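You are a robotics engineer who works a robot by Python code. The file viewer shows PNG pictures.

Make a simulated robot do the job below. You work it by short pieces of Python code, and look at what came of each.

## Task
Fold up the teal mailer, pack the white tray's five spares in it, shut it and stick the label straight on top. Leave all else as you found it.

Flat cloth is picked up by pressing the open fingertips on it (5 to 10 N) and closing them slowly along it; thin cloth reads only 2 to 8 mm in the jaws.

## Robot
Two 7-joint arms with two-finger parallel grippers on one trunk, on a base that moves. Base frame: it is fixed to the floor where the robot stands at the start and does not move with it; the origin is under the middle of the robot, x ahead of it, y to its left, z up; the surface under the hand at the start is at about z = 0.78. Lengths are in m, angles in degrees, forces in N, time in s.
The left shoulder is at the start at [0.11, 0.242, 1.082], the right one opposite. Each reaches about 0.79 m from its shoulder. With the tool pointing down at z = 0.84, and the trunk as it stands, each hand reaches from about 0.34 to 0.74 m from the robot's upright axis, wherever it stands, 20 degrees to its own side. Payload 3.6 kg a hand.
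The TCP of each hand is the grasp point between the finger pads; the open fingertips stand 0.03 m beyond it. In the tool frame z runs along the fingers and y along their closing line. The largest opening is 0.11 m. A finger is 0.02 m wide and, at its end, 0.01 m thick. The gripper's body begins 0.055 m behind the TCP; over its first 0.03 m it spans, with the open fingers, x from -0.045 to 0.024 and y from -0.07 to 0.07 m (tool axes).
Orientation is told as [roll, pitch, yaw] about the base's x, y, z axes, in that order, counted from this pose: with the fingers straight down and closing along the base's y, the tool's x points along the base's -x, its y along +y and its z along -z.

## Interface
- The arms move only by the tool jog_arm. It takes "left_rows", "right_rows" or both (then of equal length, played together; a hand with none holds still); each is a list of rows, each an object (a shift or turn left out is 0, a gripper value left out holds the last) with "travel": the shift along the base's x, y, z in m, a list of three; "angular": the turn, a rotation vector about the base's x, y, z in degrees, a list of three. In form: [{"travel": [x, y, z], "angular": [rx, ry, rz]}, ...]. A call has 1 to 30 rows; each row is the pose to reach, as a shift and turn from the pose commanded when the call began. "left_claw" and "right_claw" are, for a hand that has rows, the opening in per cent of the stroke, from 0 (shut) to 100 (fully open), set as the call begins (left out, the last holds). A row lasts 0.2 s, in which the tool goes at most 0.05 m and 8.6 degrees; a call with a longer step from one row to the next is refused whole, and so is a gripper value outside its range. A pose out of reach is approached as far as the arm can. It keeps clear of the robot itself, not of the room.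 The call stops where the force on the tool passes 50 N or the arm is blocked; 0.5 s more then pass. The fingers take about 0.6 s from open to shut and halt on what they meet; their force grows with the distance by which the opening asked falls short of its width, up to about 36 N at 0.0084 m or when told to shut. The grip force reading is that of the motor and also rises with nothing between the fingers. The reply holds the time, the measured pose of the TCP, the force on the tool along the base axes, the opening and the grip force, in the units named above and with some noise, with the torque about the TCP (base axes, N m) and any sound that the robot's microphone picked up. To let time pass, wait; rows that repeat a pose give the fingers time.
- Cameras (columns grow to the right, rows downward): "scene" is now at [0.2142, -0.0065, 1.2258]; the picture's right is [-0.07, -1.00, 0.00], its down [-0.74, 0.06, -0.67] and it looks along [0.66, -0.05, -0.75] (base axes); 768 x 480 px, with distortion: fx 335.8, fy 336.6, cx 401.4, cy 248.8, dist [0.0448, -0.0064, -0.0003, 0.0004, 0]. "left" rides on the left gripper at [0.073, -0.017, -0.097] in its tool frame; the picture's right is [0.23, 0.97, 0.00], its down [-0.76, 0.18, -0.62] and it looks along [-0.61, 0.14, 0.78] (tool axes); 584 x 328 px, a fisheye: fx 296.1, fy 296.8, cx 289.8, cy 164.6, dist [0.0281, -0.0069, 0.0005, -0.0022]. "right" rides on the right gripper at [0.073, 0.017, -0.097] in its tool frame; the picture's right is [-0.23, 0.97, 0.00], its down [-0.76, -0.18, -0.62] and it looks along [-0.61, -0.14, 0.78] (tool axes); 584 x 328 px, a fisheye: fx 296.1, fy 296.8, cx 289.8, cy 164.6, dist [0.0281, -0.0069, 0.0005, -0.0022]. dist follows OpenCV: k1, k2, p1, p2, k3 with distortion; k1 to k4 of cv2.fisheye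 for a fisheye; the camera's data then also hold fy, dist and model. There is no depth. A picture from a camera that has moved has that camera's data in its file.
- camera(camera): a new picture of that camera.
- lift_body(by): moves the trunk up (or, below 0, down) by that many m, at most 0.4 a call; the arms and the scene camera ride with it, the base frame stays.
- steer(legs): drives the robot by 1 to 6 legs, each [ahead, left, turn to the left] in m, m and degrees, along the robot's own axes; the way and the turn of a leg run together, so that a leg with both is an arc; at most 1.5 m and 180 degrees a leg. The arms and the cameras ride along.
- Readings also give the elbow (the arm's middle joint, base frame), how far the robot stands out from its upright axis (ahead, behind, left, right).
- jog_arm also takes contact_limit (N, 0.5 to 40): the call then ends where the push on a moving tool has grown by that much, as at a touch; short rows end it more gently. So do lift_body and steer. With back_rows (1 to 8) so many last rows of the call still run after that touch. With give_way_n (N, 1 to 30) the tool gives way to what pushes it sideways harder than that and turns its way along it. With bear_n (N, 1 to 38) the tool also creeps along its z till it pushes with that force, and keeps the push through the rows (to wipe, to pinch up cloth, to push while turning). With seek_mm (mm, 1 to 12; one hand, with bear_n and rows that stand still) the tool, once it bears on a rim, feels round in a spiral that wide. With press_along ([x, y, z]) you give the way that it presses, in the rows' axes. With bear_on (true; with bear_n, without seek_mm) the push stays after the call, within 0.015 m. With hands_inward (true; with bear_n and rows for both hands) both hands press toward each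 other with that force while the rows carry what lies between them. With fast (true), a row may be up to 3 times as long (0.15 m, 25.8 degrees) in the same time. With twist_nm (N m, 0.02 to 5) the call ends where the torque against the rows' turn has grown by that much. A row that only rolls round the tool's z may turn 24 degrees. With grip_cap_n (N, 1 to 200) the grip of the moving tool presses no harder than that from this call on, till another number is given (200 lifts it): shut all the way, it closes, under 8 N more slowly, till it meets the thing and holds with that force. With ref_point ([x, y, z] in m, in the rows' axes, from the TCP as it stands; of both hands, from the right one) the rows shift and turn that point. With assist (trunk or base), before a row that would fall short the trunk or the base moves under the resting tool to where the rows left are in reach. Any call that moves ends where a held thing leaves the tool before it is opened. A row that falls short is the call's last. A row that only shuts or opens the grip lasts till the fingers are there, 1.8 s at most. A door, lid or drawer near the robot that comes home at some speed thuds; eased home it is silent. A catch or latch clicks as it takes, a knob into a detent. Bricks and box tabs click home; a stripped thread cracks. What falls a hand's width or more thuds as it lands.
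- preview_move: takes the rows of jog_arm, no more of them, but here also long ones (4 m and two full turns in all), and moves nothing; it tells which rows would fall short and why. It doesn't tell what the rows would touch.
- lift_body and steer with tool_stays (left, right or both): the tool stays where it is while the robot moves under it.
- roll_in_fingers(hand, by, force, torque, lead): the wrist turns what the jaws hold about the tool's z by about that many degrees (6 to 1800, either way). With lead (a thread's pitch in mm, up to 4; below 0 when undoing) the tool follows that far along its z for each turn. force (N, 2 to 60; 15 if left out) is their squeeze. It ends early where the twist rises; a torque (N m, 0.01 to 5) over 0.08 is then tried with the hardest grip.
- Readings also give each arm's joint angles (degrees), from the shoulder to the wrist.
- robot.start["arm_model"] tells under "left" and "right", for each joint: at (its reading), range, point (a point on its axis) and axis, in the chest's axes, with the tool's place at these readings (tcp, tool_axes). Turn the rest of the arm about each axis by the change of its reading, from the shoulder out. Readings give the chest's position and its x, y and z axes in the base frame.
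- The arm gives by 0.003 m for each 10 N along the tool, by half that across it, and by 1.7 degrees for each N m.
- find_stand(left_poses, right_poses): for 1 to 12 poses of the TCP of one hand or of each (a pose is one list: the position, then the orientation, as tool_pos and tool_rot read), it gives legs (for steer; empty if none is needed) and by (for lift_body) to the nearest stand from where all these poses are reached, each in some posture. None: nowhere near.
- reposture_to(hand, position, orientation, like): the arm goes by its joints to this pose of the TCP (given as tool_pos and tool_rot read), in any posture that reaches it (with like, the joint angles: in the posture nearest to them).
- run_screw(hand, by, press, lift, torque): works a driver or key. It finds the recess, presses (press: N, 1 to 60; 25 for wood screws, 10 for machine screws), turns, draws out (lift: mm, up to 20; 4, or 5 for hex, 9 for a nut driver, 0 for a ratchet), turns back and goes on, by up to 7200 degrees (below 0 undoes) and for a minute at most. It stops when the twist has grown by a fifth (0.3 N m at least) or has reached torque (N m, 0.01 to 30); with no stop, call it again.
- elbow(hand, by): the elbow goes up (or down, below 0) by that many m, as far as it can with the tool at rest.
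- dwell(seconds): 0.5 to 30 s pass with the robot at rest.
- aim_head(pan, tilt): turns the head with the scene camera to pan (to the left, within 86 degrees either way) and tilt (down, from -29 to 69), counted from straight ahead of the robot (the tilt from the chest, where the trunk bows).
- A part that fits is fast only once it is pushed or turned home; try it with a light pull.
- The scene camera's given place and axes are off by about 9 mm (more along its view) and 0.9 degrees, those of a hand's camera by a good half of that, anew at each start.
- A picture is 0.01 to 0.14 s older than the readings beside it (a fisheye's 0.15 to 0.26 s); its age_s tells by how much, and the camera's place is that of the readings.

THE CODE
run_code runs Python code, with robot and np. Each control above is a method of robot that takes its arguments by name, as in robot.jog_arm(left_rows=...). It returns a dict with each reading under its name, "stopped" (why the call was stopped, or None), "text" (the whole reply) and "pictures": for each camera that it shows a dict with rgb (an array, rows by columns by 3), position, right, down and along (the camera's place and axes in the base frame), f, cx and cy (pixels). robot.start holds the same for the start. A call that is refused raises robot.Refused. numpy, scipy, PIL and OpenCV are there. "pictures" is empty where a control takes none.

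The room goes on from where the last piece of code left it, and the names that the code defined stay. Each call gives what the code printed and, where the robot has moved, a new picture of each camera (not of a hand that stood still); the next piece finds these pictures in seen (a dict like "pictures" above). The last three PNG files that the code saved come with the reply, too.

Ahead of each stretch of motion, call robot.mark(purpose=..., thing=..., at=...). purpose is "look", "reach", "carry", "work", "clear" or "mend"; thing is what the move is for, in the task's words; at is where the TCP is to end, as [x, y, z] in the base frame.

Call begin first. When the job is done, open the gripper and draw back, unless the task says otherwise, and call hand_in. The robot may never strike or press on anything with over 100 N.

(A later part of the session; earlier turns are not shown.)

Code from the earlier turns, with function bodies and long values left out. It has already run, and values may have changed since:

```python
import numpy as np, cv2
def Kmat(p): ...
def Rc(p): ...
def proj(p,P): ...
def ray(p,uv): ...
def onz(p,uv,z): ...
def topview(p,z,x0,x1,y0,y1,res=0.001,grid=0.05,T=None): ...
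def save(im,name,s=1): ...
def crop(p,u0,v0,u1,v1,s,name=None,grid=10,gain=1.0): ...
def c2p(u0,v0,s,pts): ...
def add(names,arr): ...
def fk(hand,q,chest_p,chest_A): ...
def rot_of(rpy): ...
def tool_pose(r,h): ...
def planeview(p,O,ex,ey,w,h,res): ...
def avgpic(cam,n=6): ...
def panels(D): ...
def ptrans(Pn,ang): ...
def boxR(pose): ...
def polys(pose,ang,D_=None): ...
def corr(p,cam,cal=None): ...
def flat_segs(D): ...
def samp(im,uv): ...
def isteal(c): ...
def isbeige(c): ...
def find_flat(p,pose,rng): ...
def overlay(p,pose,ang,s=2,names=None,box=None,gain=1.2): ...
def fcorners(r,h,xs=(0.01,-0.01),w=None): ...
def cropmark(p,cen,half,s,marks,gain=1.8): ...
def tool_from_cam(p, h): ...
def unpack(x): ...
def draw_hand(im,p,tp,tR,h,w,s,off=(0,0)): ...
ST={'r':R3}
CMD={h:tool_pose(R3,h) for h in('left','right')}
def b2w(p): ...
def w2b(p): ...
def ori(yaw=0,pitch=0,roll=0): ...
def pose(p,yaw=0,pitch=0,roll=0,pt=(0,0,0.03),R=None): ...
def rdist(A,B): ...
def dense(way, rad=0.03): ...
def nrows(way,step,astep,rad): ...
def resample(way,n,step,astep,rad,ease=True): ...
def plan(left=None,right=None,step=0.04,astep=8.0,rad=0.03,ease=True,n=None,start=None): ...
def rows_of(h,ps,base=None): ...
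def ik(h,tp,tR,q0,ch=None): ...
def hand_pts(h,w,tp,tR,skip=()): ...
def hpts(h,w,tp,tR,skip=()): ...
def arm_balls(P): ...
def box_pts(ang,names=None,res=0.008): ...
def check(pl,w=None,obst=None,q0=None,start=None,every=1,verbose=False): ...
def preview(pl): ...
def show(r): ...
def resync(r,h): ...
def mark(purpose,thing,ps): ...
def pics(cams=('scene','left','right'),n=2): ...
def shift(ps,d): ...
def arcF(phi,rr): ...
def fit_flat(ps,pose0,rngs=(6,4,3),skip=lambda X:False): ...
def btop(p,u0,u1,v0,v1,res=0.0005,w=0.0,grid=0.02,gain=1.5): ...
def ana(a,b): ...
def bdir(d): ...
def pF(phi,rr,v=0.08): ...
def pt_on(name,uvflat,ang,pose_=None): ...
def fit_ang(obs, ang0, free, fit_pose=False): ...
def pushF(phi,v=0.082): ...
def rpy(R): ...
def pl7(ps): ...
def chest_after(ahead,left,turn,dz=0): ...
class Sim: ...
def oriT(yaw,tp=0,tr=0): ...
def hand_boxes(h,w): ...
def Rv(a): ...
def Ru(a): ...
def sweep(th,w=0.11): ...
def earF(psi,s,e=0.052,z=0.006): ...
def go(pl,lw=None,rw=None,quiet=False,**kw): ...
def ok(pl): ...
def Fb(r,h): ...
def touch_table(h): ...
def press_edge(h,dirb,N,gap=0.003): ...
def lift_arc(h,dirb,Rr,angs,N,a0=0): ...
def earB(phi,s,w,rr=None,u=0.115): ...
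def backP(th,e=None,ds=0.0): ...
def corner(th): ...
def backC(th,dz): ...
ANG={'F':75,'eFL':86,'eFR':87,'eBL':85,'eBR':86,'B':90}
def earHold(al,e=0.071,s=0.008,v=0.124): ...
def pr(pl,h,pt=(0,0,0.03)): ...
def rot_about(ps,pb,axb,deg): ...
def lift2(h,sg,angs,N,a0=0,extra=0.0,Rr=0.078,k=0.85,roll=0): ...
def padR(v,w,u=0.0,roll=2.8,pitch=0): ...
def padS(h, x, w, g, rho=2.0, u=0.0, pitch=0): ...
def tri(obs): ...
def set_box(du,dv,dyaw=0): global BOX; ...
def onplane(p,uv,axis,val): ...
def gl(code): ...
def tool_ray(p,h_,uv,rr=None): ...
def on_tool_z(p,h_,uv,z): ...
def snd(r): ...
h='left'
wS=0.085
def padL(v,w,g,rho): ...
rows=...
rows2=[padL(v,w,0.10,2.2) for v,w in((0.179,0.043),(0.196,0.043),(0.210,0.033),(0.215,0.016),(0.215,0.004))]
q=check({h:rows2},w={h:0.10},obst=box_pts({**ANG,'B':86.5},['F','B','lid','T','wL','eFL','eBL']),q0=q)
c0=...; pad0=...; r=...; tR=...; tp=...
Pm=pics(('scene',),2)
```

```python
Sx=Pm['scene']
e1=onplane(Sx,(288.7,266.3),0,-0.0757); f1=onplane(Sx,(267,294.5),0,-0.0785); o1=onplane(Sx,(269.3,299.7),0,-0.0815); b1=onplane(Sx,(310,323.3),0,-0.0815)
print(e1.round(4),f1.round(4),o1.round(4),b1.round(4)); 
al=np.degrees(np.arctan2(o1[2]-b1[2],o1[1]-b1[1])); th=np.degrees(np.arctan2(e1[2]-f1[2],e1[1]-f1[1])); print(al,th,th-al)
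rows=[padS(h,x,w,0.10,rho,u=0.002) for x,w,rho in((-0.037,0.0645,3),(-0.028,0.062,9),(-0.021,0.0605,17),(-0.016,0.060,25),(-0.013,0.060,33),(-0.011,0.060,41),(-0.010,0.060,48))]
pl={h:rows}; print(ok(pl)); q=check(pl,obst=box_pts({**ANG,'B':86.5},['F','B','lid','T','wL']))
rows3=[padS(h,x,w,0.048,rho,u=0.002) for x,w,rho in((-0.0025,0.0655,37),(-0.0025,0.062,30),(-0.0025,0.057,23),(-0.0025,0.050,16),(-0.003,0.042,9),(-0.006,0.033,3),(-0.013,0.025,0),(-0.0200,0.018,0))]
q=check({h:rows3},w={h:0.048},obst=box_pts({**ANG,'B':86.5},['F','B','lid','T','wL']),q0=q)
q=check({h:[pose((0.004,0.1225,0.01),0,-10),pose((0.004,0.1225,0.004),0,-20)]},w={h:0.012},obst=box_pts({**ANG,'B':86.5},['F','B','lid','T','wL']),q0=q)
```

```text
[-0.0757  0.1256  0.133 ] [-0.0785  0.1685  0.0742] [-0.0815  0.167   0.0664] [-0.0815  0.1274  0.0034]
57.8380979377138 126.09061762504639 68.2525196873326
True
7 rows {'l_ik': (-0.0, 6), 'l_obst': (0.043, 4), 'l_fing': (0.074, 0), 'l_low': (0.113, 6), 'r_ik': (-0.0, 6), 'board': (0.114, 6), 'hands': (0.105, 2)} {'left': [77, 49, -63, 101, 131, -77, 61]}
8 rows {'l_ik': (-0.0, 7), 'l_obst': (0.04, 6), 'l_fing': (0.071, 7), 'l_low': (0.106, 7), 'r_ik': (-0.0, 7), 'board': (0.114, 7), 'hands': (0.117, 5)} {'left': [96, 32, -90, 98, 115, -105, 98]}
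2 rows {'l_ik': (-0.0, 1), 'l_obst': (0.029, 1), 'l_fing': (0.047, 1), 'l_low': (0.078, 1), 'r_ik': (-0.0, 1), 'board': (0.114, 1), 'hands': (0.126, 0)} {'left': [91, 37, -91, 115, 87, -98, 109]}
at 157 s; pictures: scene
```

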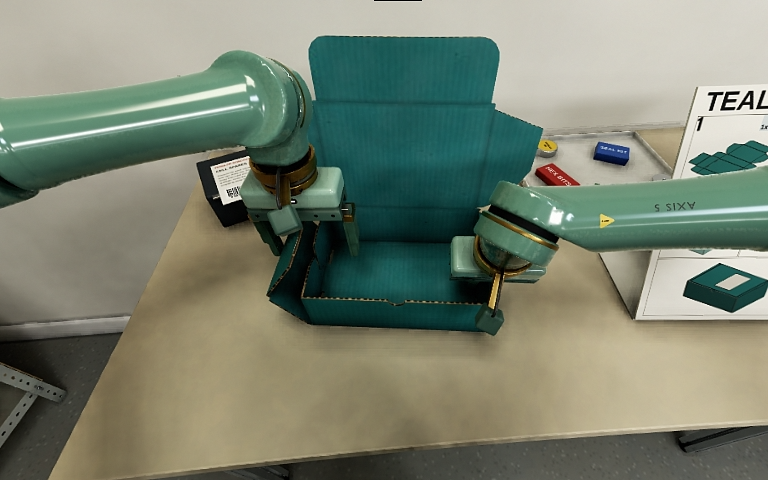

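```python
rows[-1]=padS(h,-0.010,0.060,0.10,49,u=0.002)
mark('work','left side wall of the mailer',rows[-1])
r=go({h:rows})
Pm=pics(('scene',),3); save(crop(Pm['scene'],240,170,400,340,6,gain=1.6),'a.png')
```

```text
left tip [  2.  104.4  96.4] yaw,roll,pitch [ -0.3 -48.7   0.1] F [-0.7  1.4 -0.1] M [ 0.14 -0.01  0.05] w 0.1004 0.8 q [76, 50, -63, 101, 132, -76, 60]
right tip [   1.2 -121.9    3.4] yaw,roll,pitch [ -0.3   0.2 -19.6] F [ 1.8 -4.2 24.2] M [-0.04  0.86 -0.08] w 0.0094 15.0 q [100, 33, -102, 116, -147, 92, -118]
None | time_s: 159.1 ; left joints allow a turn about the tool's z of: [280.0, -140.0] ; stops so far: 1, the hardest at 57 N
at 159 s; pictures: scene, left, a.png
```

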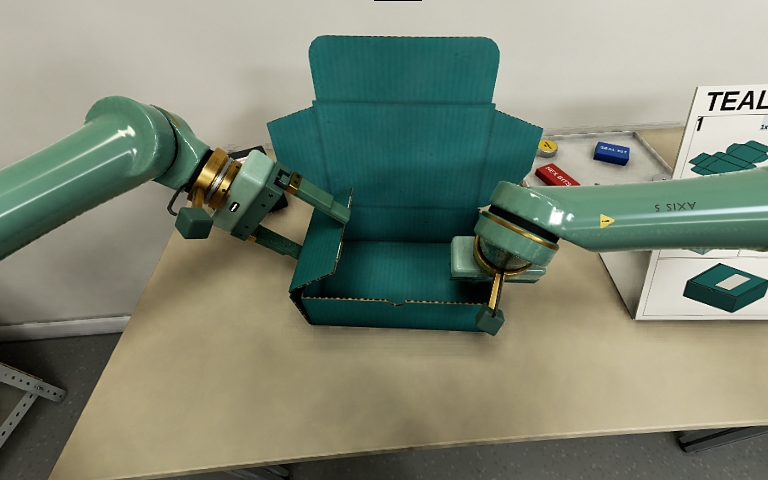

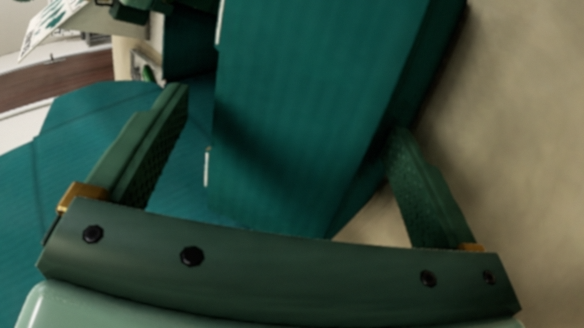

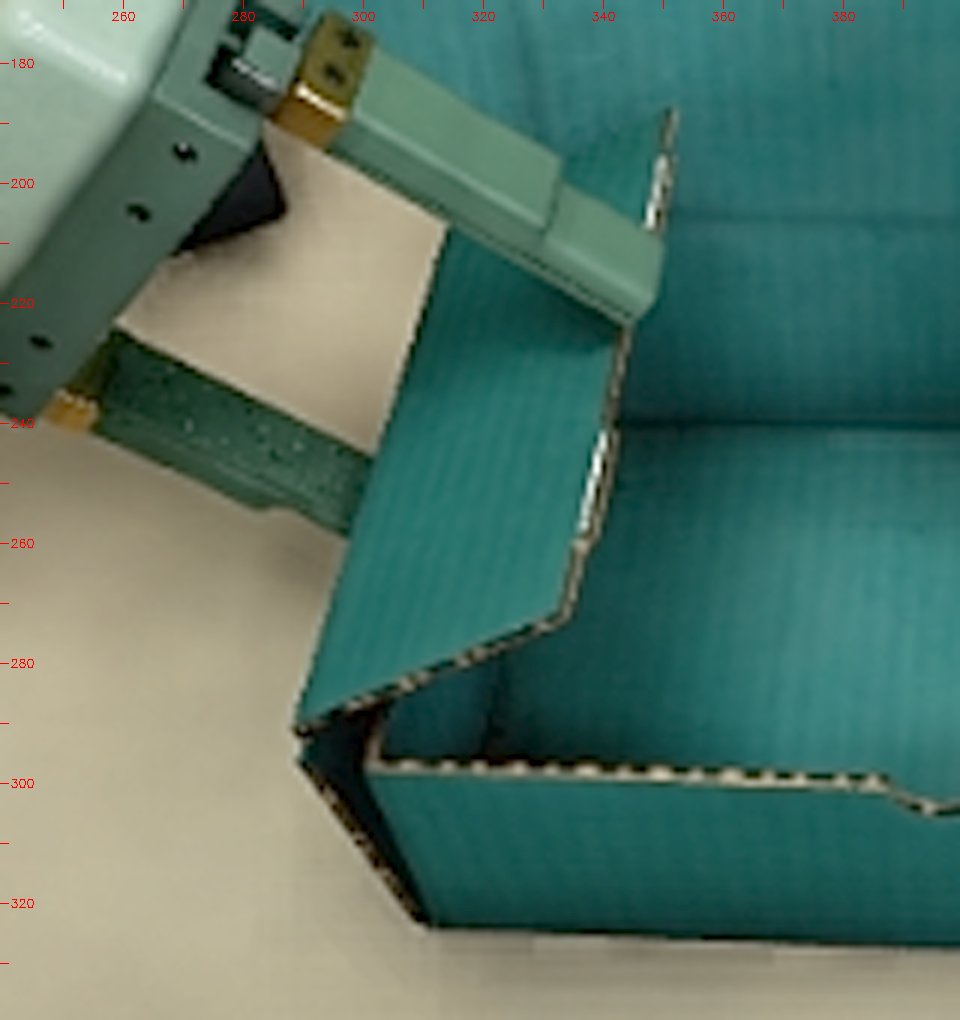

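```python
Sx=Pm['scene']
e1=onplane(Sx,(333.5,272),0,-0.0757); f1=onplane(Sx,(289.3,291),0,-0.0785); o1=onplane(Sx,(289.7,296),0,-0.0815); b1=onplane(Sx,(310,323.3),0,-0.0815); ft=onplane(Sx,(343.5,223),0,-0.008)
print(e1.round(4),f1.round(4),o1.round(4),b1.round(4),'tip seen',ft.round(4))
tp,tR=tool_pose(ST['r'],h); print('edge in tool',(b2w(e1)-tp)@tR, 'tip',w2b(tp+tR@[0,-0.05,0.03]),'outer',w2b(tp+tR@[0,0.05,0.03]))
```

```text
[-0.0757  0.0749  0.1241] [-0.0785  0.1371  0.0841] [-0.0815  0.1377  0.077 ] [-0.0815  0.1274  0.0034] tip seen [-0.008   0.0714  0.1372]
edge in tool [ 0.07750988 -0.0407406   0.03397954] tip [0.00176291 0.07143795 0.13400294] outer [0.00228805 0.13743654 0.05887699]
at 159 s; pictures: none, as the robot has not moved
```

```python
dx=-0.002
mark('work','left inner wall of the mailer',padS(h,-0.022,0.018,0.048,0,u=0.002))
r=go({h:[CMD[h]]},lw=0.075,quiet=True)
if r['left_grip_width']<0.078:
    r=go({h:[padS(h,x+dx,w,0.075,rho,u=0.002) for x,w,rho in((-0.006,0.064,44),(-0.013,0.058,38))]},quiet=True)
    r=go({h:[padS(h,x+dx,w,0.048,rho,u=0.002) for x,w,rho in((-0.0025,0.065,36),(-0.0025,0.062,29))]},lw=0.048)
Pm=pics(('scene',),3); save(crop(Pm['scene'],240,170,400,340,6,gain=1.6),'a.png')
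```

```text
left tip [  3.2 110.8  73.4] yaw,roll,pitch [ -0.4 -28.8   0.4] F [0.5 0.5 1.2] M [-0.02  0.01  0.02] w 0.0485 0.0 q [87, 45, -73, 102, 122, -88, 77]
right tip [   1.1 -121.7    3.4] yaw,roll,pitch [ -0.3   0.3 -19.6] F [ 1.1 -4.8 24.3] M [-0.14  0.88 -0.08] w 0.0094 14.8 q [100, 33, -102, 116, -147, 92, -118]
None | time_s: 161.4 ; left joints allow a turn about the tool's z of: [280.0, -140.0] ; stops so far: 1, the hardest at 57 N
at 161 s; pictures: scene, left, a.png
```

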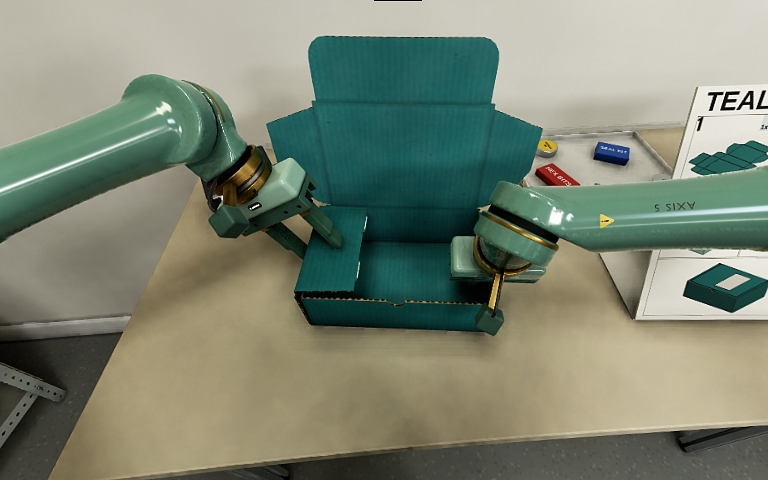

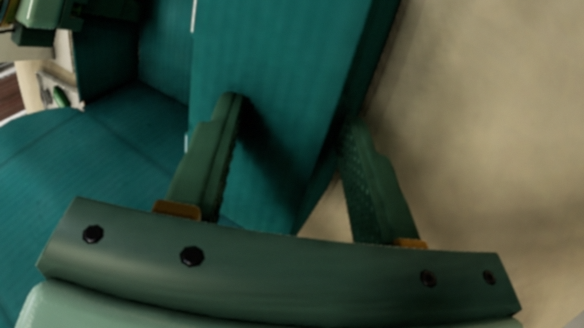

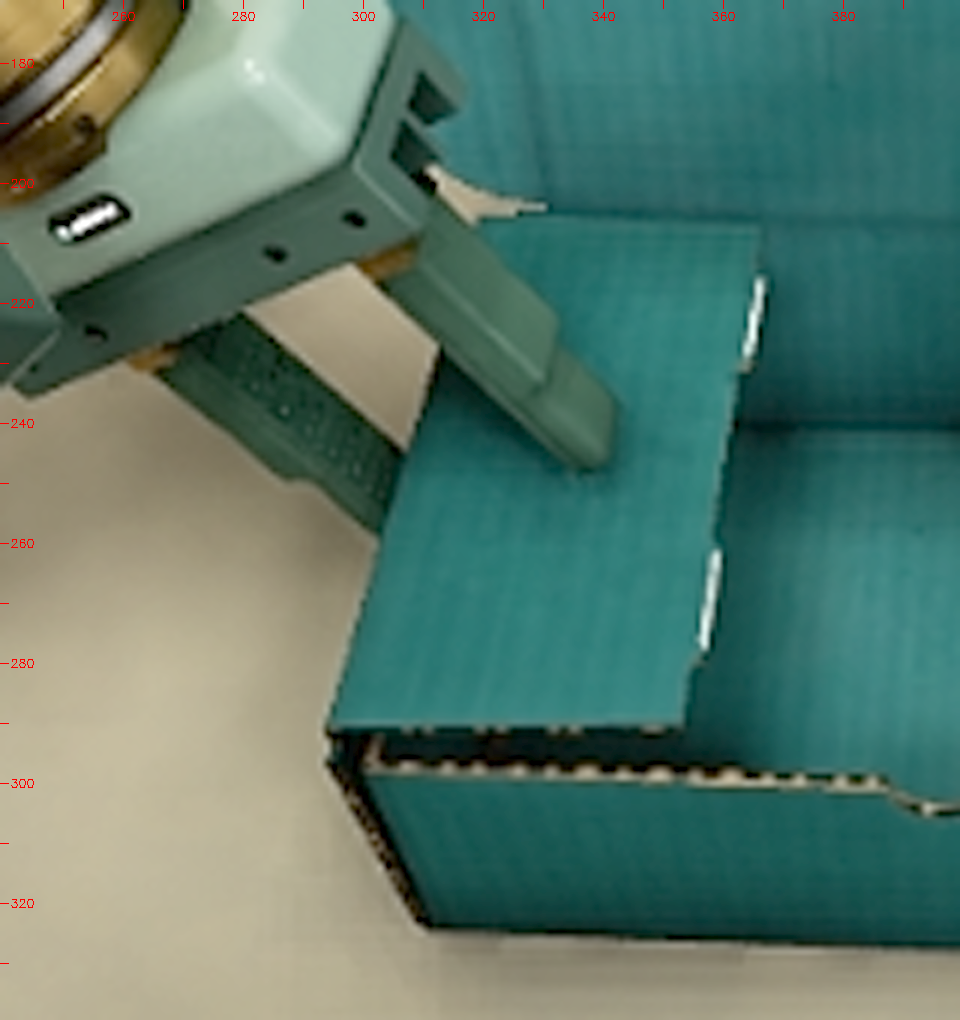

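```python
rows=[padS(h,x+dx,w,0.048,rho,u=u_,pitch=pt_) for x,w,rho,u_,pt_ in((-0.0015,0.057,22.5,0.002,-2),(-0.0015,0.051,16,0.003,-5),(-0.002,0.043,9.5,0.004,-9),(-0.006,0.035,3.5,0.005,-13),(-0.013,0.027,0,0.006,-17),(-0.0205,0.021,0,0.007,-20))]
pl={h:rows}; print(ok(pl)); q=check(pl,obst=box_pts({**ANG,'B':86.5},['F','B','lid','T','wL']))
mark('work','left inner wall of the mailer',rows[-1])
r=go(pl,contact_limit=14); snd(r)
Pm=pics(('scene','left'),4); save(crop(Pm['left'],200,20,500,260,5,gain=2.4),'a.png')
```

```text
True
6 rows {'l_ik': (-0.0, 5), 'l_obst': (0.036, 5), 'l_fing': (0.056, 5), 'l_low': (0.095, 5), 'r_ik': (-0.0, 5), 'board': (0.114, 5), 'hands': (0.119, 3)} {'left': [93, 38, -90, 115, 90, -100, 109]}
left tip [  5.9 122.7  24.2] yaw,roll,pitch [ -0.   -0.2 -19.9] F [-0.1 -3.2  3.5] M [-0.19 -0.01 -0.01] w 0.0487 1.6 q [92, 38, -90, 116, 90, -100, 109]
right tip [   1.1 -121.6    3.4] yaw,roll,pitch [ -0.3   0.3 -19.6] F [ 0.9 -1.5 25. ] M [-0.15  0.82 -0.1 ] w 0.0094 14.9 q [100, 33, -102, 116, -147, 92, -118]
None | time_s: 164.1 ; left joints allow a turn about the tool's z of: [280.0, -60.0] ; stops so far: 1, the hardest at 57 N
SOUND: []
at 164 s; pictures: scene, left, a.png
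```

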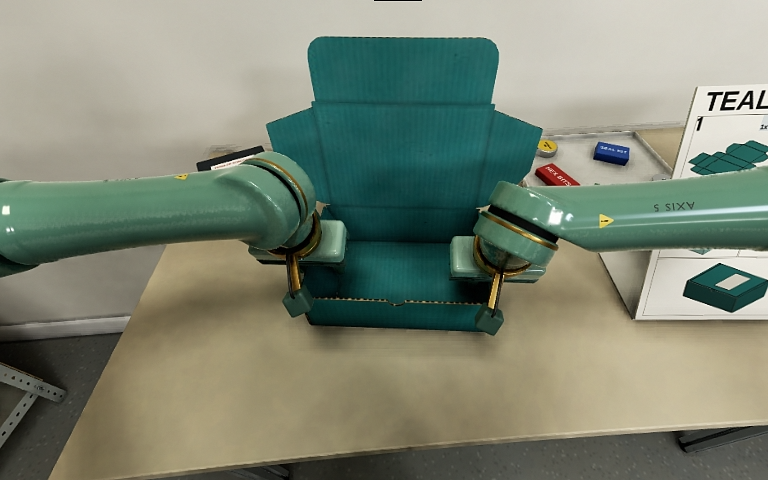

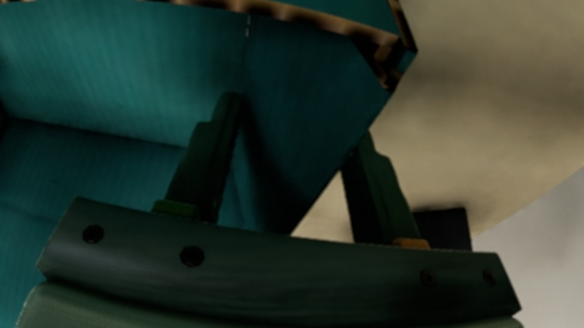

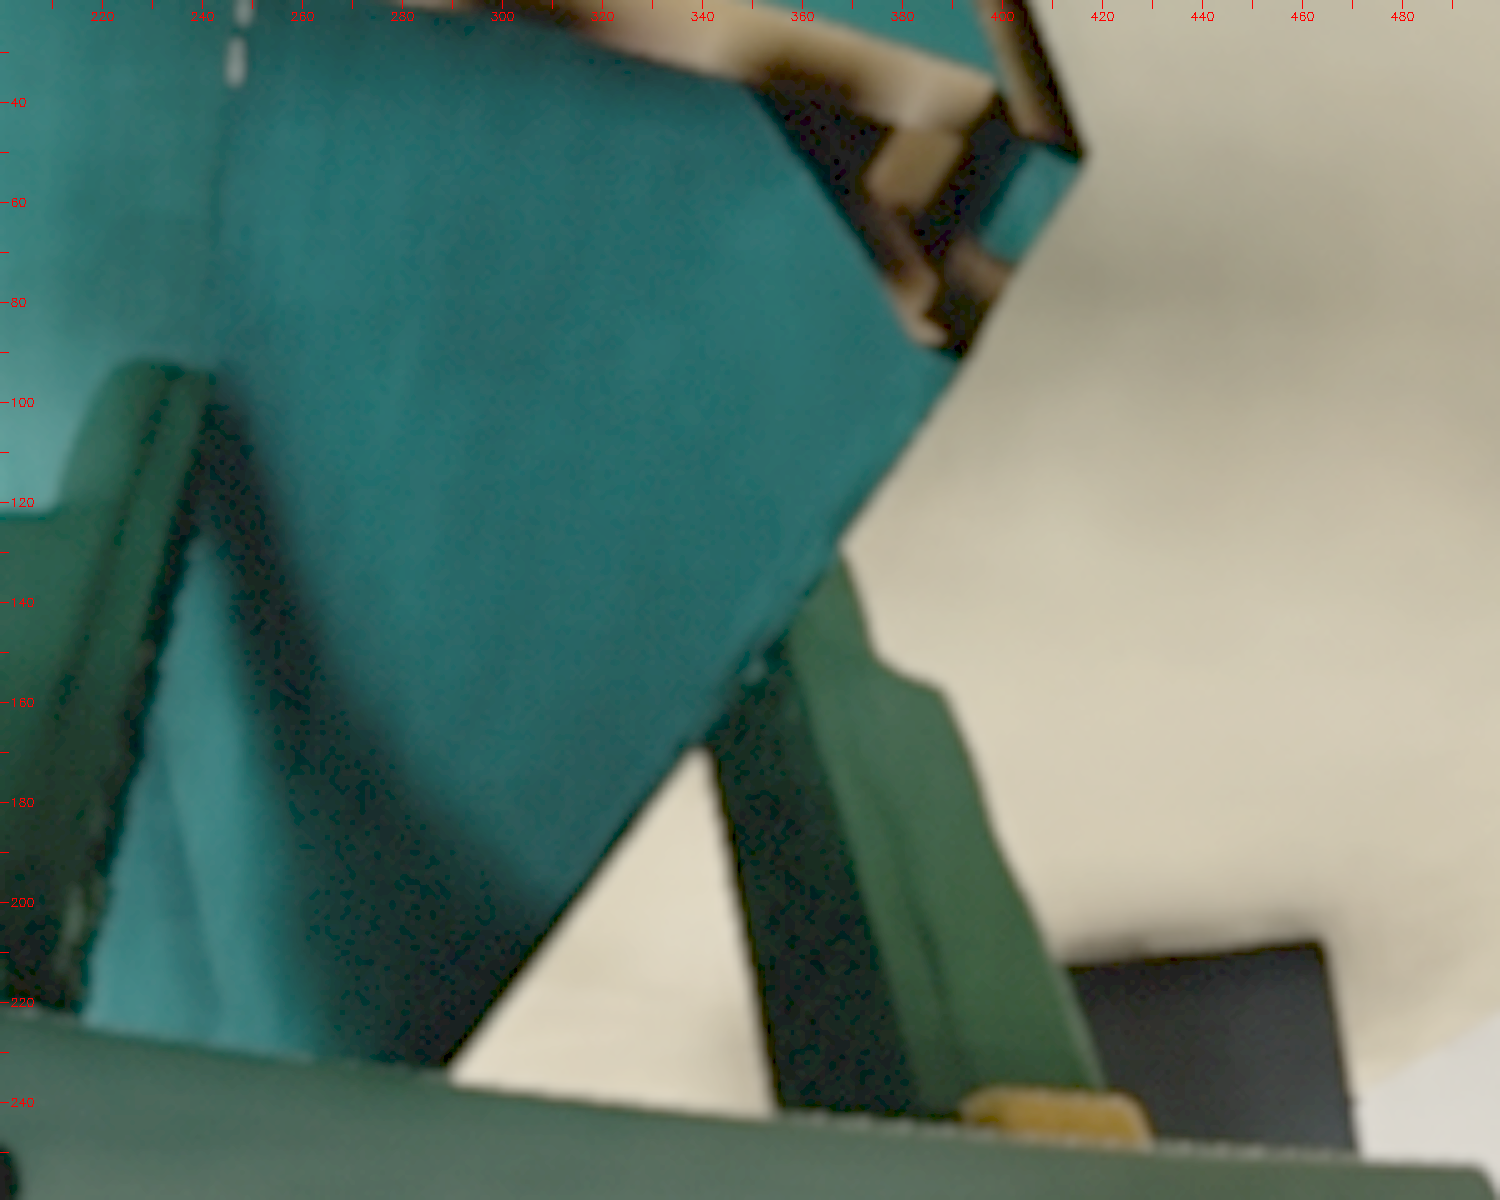

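```python
p=Pm['left']
print('ear top',onplane(p,(385,51),2,0.0735).round(4),'outer top',onplane(p,(409,50),2,0.0755).round(4), 'CMD',w2b(CMD[h][0]+CMD[h][1]@[0,0,.03]).round(4))
c=CMD[h]
mark('work','tabs of the left inner wall',shift(c,(0,0,-0.017)))
r=go({h:[shift(c,(0,0,-z)) for z in (0.001,0.006,0.011)]},lw=0.016); snd(r)
c=CMD[h]
r=go({h:[shift(c,(0,0,-z)) for z in (0.003,0.006,0.008,0.008)]},bear_n=18,press_along=[0,0,-1]); snd(r)
Pm=pics(('left',),4); save(crop(Pm['left'],200,20,500,260,5,gain=2.4),'a.png')
```

```text
ear top [-0.0774  0.1246  0.0735] outer top [-0.0803  0.1273  0.0755] CMD [0.007  0.1245 0.021 ]
left tip [  6.4 123.6  10.5] yaw,roll,pitch [ -0.   -0.5 -20. ] F [-0.9 -4.1  2.8] M [-0.17  0.02 -0.01] w 0.0161 2.4 q [91, 38, -90, 115, 87, -98, 108]
right tip [   0.4 -120.8    4.7] yaw,roll,pitch [ -0.2   0.2 -19.5] F [ 1.2  1.4 24. ] M [-0.14  0.78 -0.1 ] w 0.0093 14.6 q [100, 33, -102, 115, -147, 92, -118]
None | time_s: 165.4 ; left joints allow a turn about the tool's z of: [280.0, -60.0] ; stops so far: 1, the hardest at 57 N
SOUND: []
left tip [  6.6 123.6  10.1] yaw,roll,pitch [ -0.   -0.5 -20. ] F [-0.4 -2.4  0.1] M [-0.08  0.05 -0.02] w 0.0159 1.4 q [91, 38, -90, 115, 87, -98, 108]
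right tip [   0.5 -120.7    4.7] yaw,roll,pitch [ -0.1   0.4 -19.7] F [ 0.7  1.6 23.2] M [-0.08  0.8  -0.05] w 0.0093 13.8 q [100, 33, -102, 116, -147, 92, -118]
stopped in row 1 (left hand): the held thing left the tool; the commanded pose is now the measured one | time_s: 166.3 ; left joints allow a turn about the tool's z of: [280.0, -60.0] ; stops so far: 1, the hardest at 57 N ; stopped in row 1 (left hand): the held thing left the tool; the commanded pose is now the measured one
SOUND: ['stopped in row 1 (left hand): the held thing left the tool; the commanded pose is now the measured one']
at 166 s; pictures: scene, left, a.png
```

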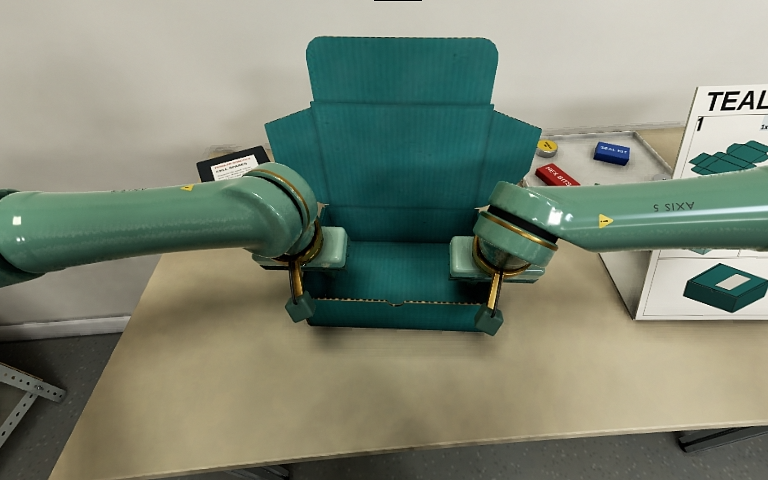

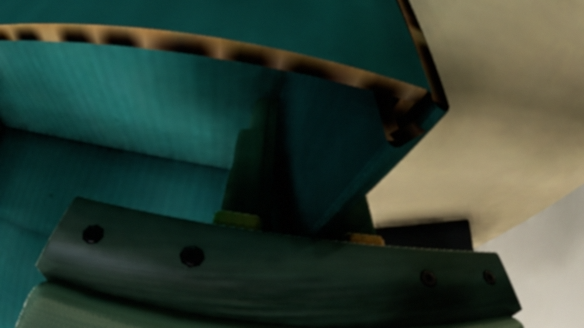

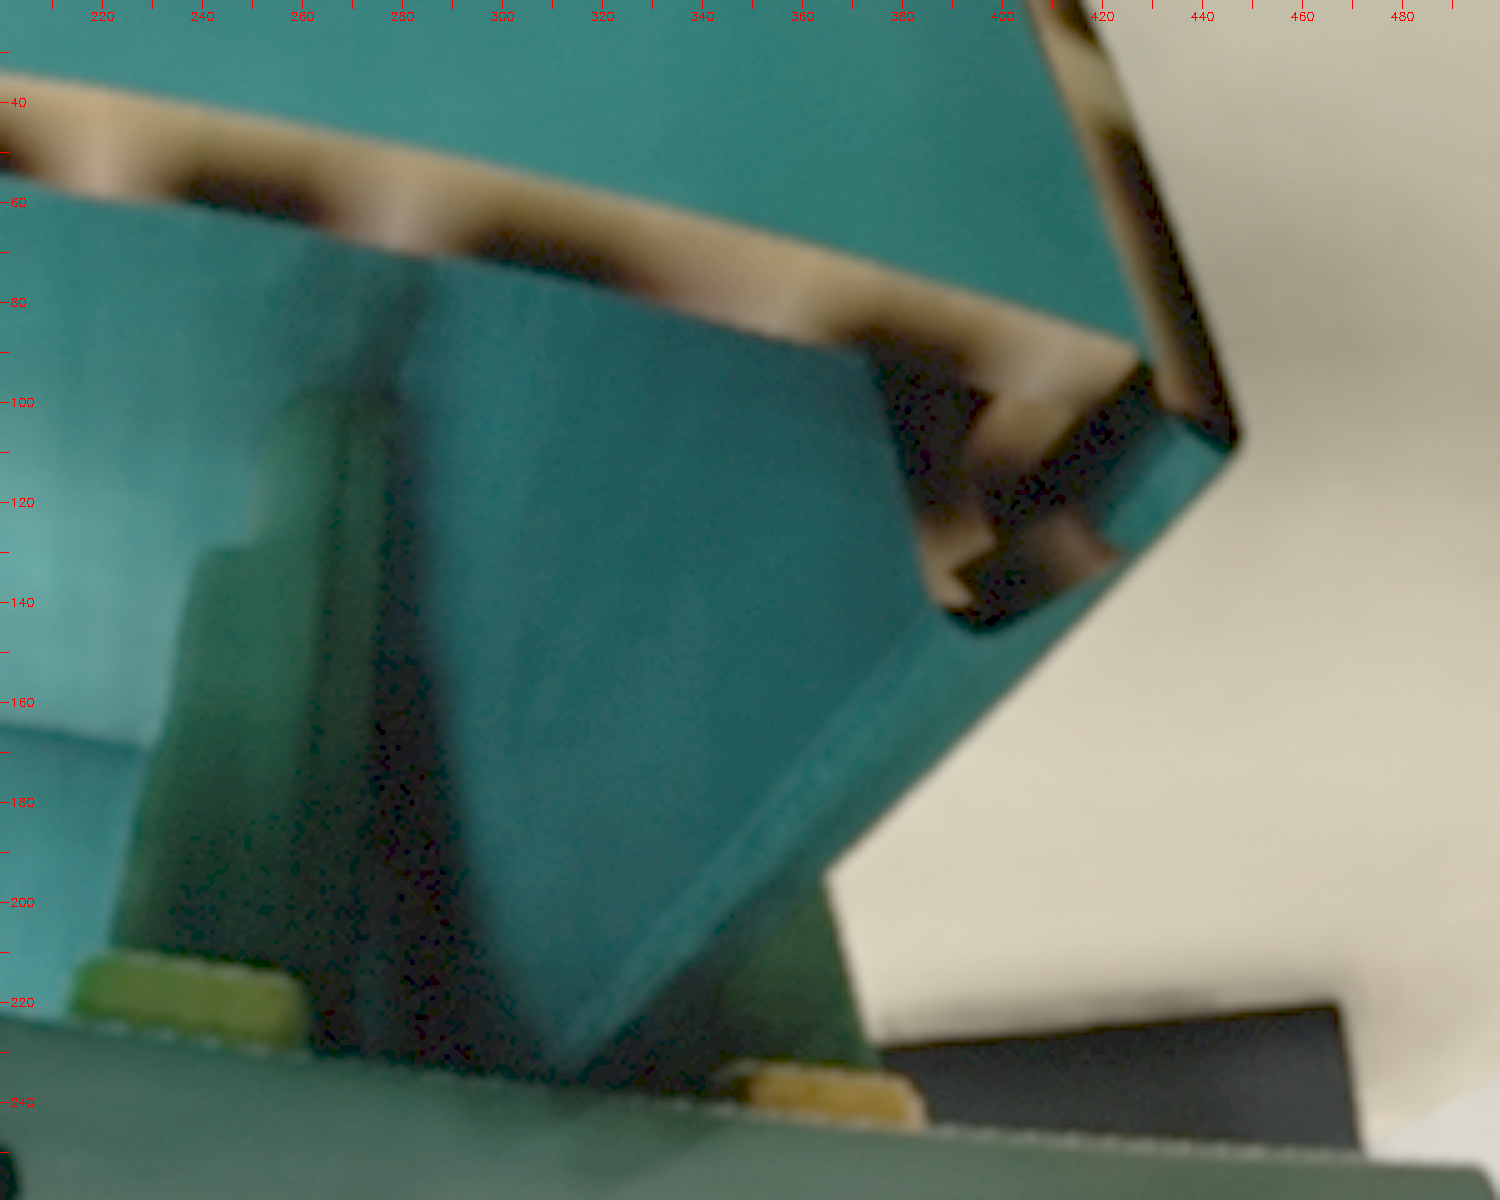

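```python
p=Pm['left']
print('ear top',onplane(p,(405,104),2,0.0735).round(4),'outer top',onplane(p,(440,106),2,0.0755).round(4), 'CMD',w2b(CMD[h][0]+CMD[h][1]@[0,0,.03]).round(4))
c=CMD[h]
r=go({h:[shift(c,(0,0.0008,-z)) for z in (0.003,0.006,0.008,0.008)]},bear_n=18,press_along=[0,0,-1]); snd(r)
if 'click' not in r['text'] and not r['stopped']:
    r=go({h:[CMD[h]]*4},lw=0.0,grip_cap_n=18); snd(r)
Pm=pics(('left',),4); save(crop(Pm['left'],200,20,500,260,5,gain=2.4),'a.png')
```

```text
ear top [-0.0789  0.1269  0.0735] outer top [-0.0822  0.1304  0.0755] CMD [0.0067 0.1242 0.01  ]
left tip [  6.2 122.4   5.2] yaw,roll,pitch [ -0.1  -0.5 -19.3] F [-1.  -2.1 17.8] M [0.01 0.69 0.05] w 0.0159 0.7 q [90, 38, -90, 114, 87, -98, 107]
right tip [   0.5 -120.6    4.7] yaw,roll,pitch [ -0.1   0.3 -19.6] F [ 3.7  2.9 25.5] M [-0.22  0.86 -0.15] w 0.0093 14.5 q [100, 33, -102, 115, -147, 92, -118]
None | time_s: 167.2 ; left joints allow a turn about the tool's z of: [280.0, -60.0] ; stops so far: 1, the hardest at 57 N
SOUND: []
left tip [  6.2 124.9   5.5] yaw,roll,pitch [  0.1  -0.1 -19.1] F [-2.8  3.1 17.9] M [0.1  0.77 0.21] w 0.0088 24.9 q [90, 38, -90, 114, 88, -98, 107]
right tip [   0.4 -120.8    4.7] yaw,roll,pitch [ -0.2   0.2 -19.6] F [ 3.5  1.1 22. ] M [-0.15  0.86 -0.1 ] w 0.0093 13.5 q [100, 33, -102, 115, -147, 92, -118]
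None | time_s: 168.8 ; left joints allow a turn about the tool's z of: [280.0, -60.0] ; stops so far: 1, the hardest at 57 N
SOUND: []
at 169 s; pictures: scene, left, a.png
```

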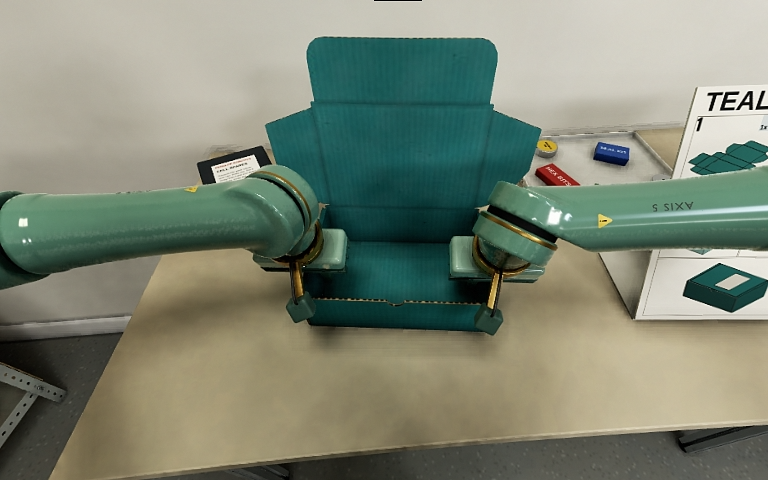

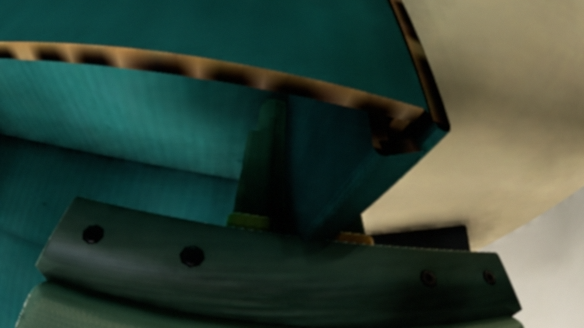

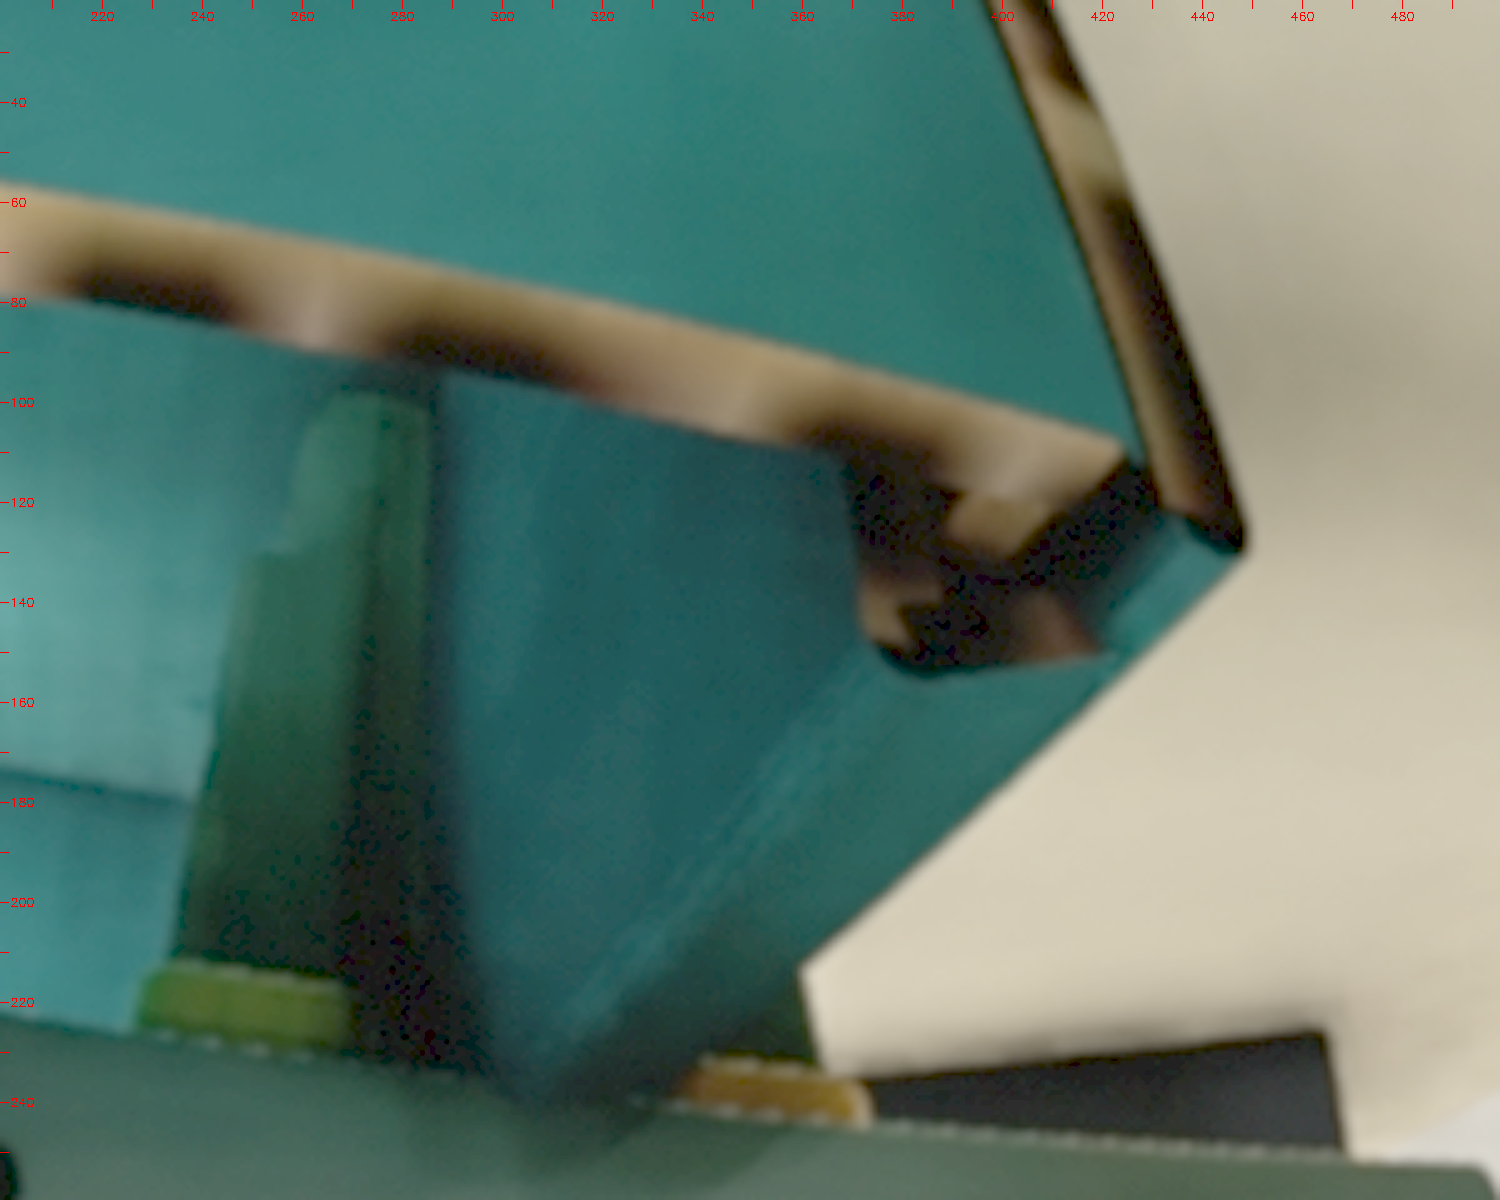

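```python
c=CMD[h]; print(w2b(c[0]+c[1]@[0,0,.03]).round(4))
r=go({h:[shift(c,(0,0,z)) for z in (0.002,0.0065,0.005,0.001,-0.002)]},lw=0.0135,grip_cap_n=200); snd(r)
Pm=pics(('left',),4); save(crop(Pm['left'],200,20,500,260,5,gain=2.4),'a.png')
```

```text
[0.0075 0.123  0.0003]
left tip [  4.9 123.5   4. ] yaw,roll,pitch [  0.1  -0.5 -19.3] F [-1.1  2.4 20.6] M [-0.17  0.81 -0.03] w 0.0138 0.1 q [90, 38, -90, 114, 87, -98, 107]
right tip [   0.3 -120.7    4.7] yaw,roll,pitch [ -0.2   0.2 -19.6] F [ 3.5 -1.6 25.2] M [-0.13  0.9  -0.06] w 0.0093 14.0 q [100, 33, -102, 115, -147, 92, -118]
None | time_s: 170.2 ; left joints allow a turn about the tool's z of: [280.0, -60.0] ; stops so far: 1, the hardest at 57 N
SOUND: []
at 170 s; pictures: scene, left, a.png
```

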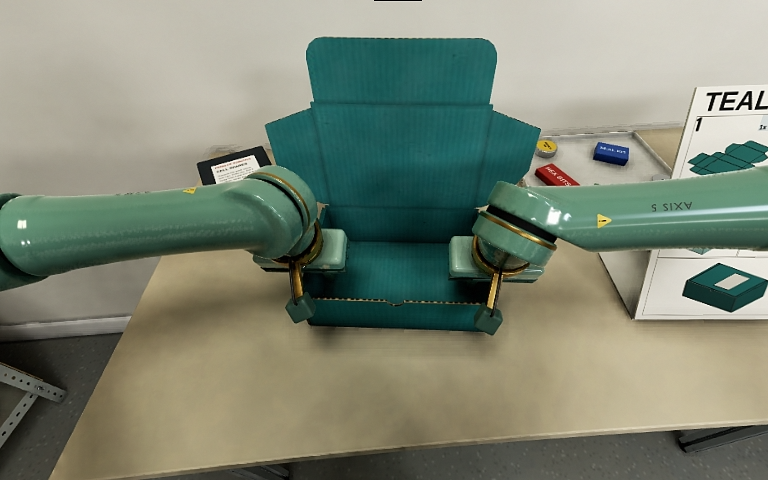

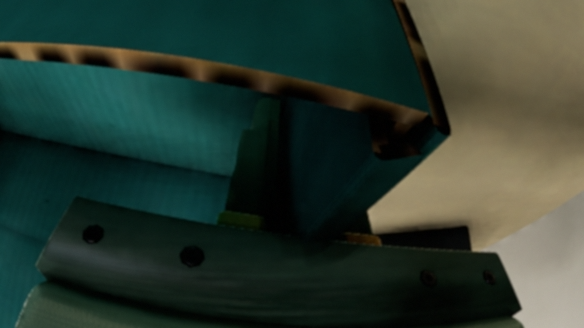

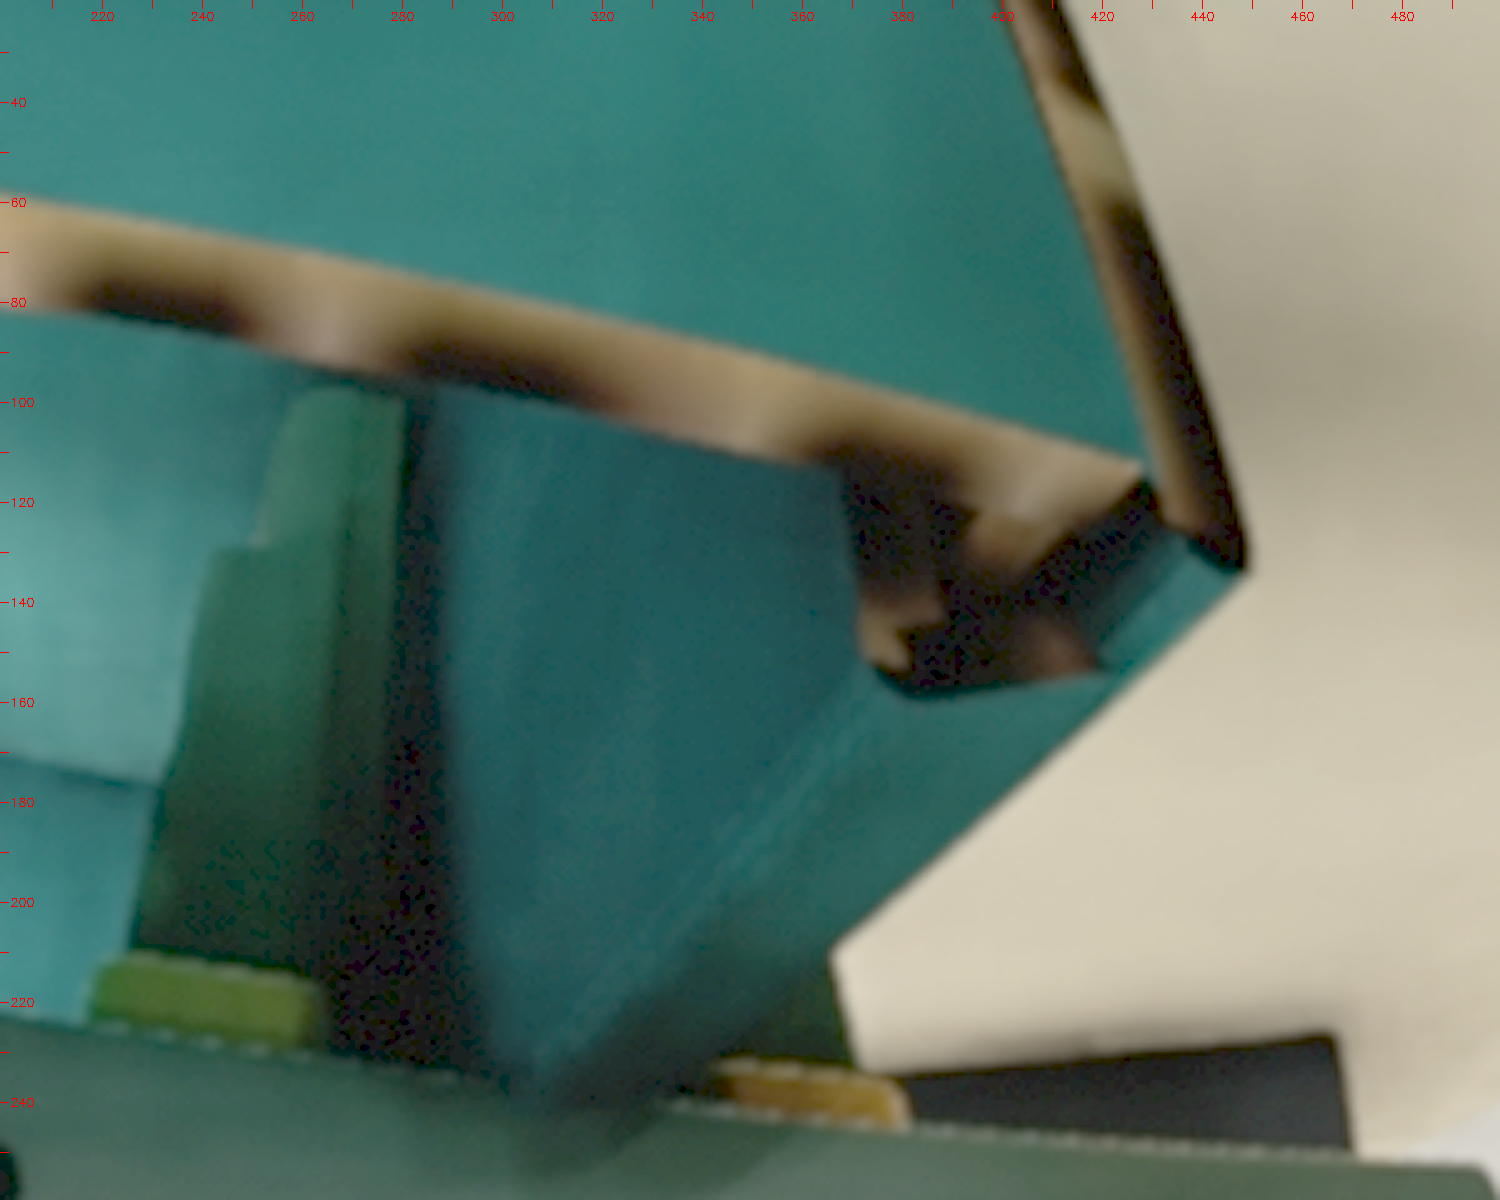

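```python
c=CMD[h]
r=go({h:[shift(c,(0,0,-z)) for z in (0.002,0.0035,0.0035)]}); snd(r)
if 'click' not in r['text'] and not r['stopped']:
    c=CMD[h]
    r=go({h:[shift(c,(0,0,z)) for z in (0.008,0.0135,0.0135,0.009,0.005,0.003)]}); snd(r)
Pm=pics(('left',),4); save(crop(Pm['left'],200,20,500,260,5,gain=2.4),'a.png')
```

```text
left tip [  6.1 124.4   2.8] yaw,roll,pitch [  0.1  -0.8 -19.1] F [ 1.4  2.  28.1] M [-0.2   0.96 -0.11] w 0.0138 0.0 q [90, 38, -90, 114, 87, -98, 106]
right tip [   0.3 -120.7    4.7] yaw,roll,pitch [ -0.2   0.2 -19.6] F [ 4.3 -0.9 25.1] M [-0.11  0.92 -0.04] w 0.0093 14.6 q [100, 33, -102, 115, -147, 92, -118]
None | time_s: 170.9 ; left joints allow a turn about the tool's z of: [280.0, -60.0] ; stops so far: 1, the hardest at 57 N
SOUND: []
left tip [  5.3 124.4   4.1] yaw,roll,pitch [ -0.1  -0.5 -19.4] F [-0.8  1.9 21.2] M [-0.19  0.8  -0.05] w 0.0138 0.1 q [90, 38, -90, 114, 87, -98, 107]
right tip [   0.3 -120.8    4.7] yaw,roll,pitch [ -0.2   0.2 -19.6] F [ 3.9 -1.9 24.2] M [-0.18  0.92 -0.03] w 0.0093 14.5 q [100, 33, -102, 115, -147, 92, -118]
None | time_s: 172.3 ; left joints allow a turn about the tool's z of: [280.0, -60.0] ; stops so far: 1, the hardest at 57 N
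SOUND: []
at 172 s; pictures: scene, a.png
```

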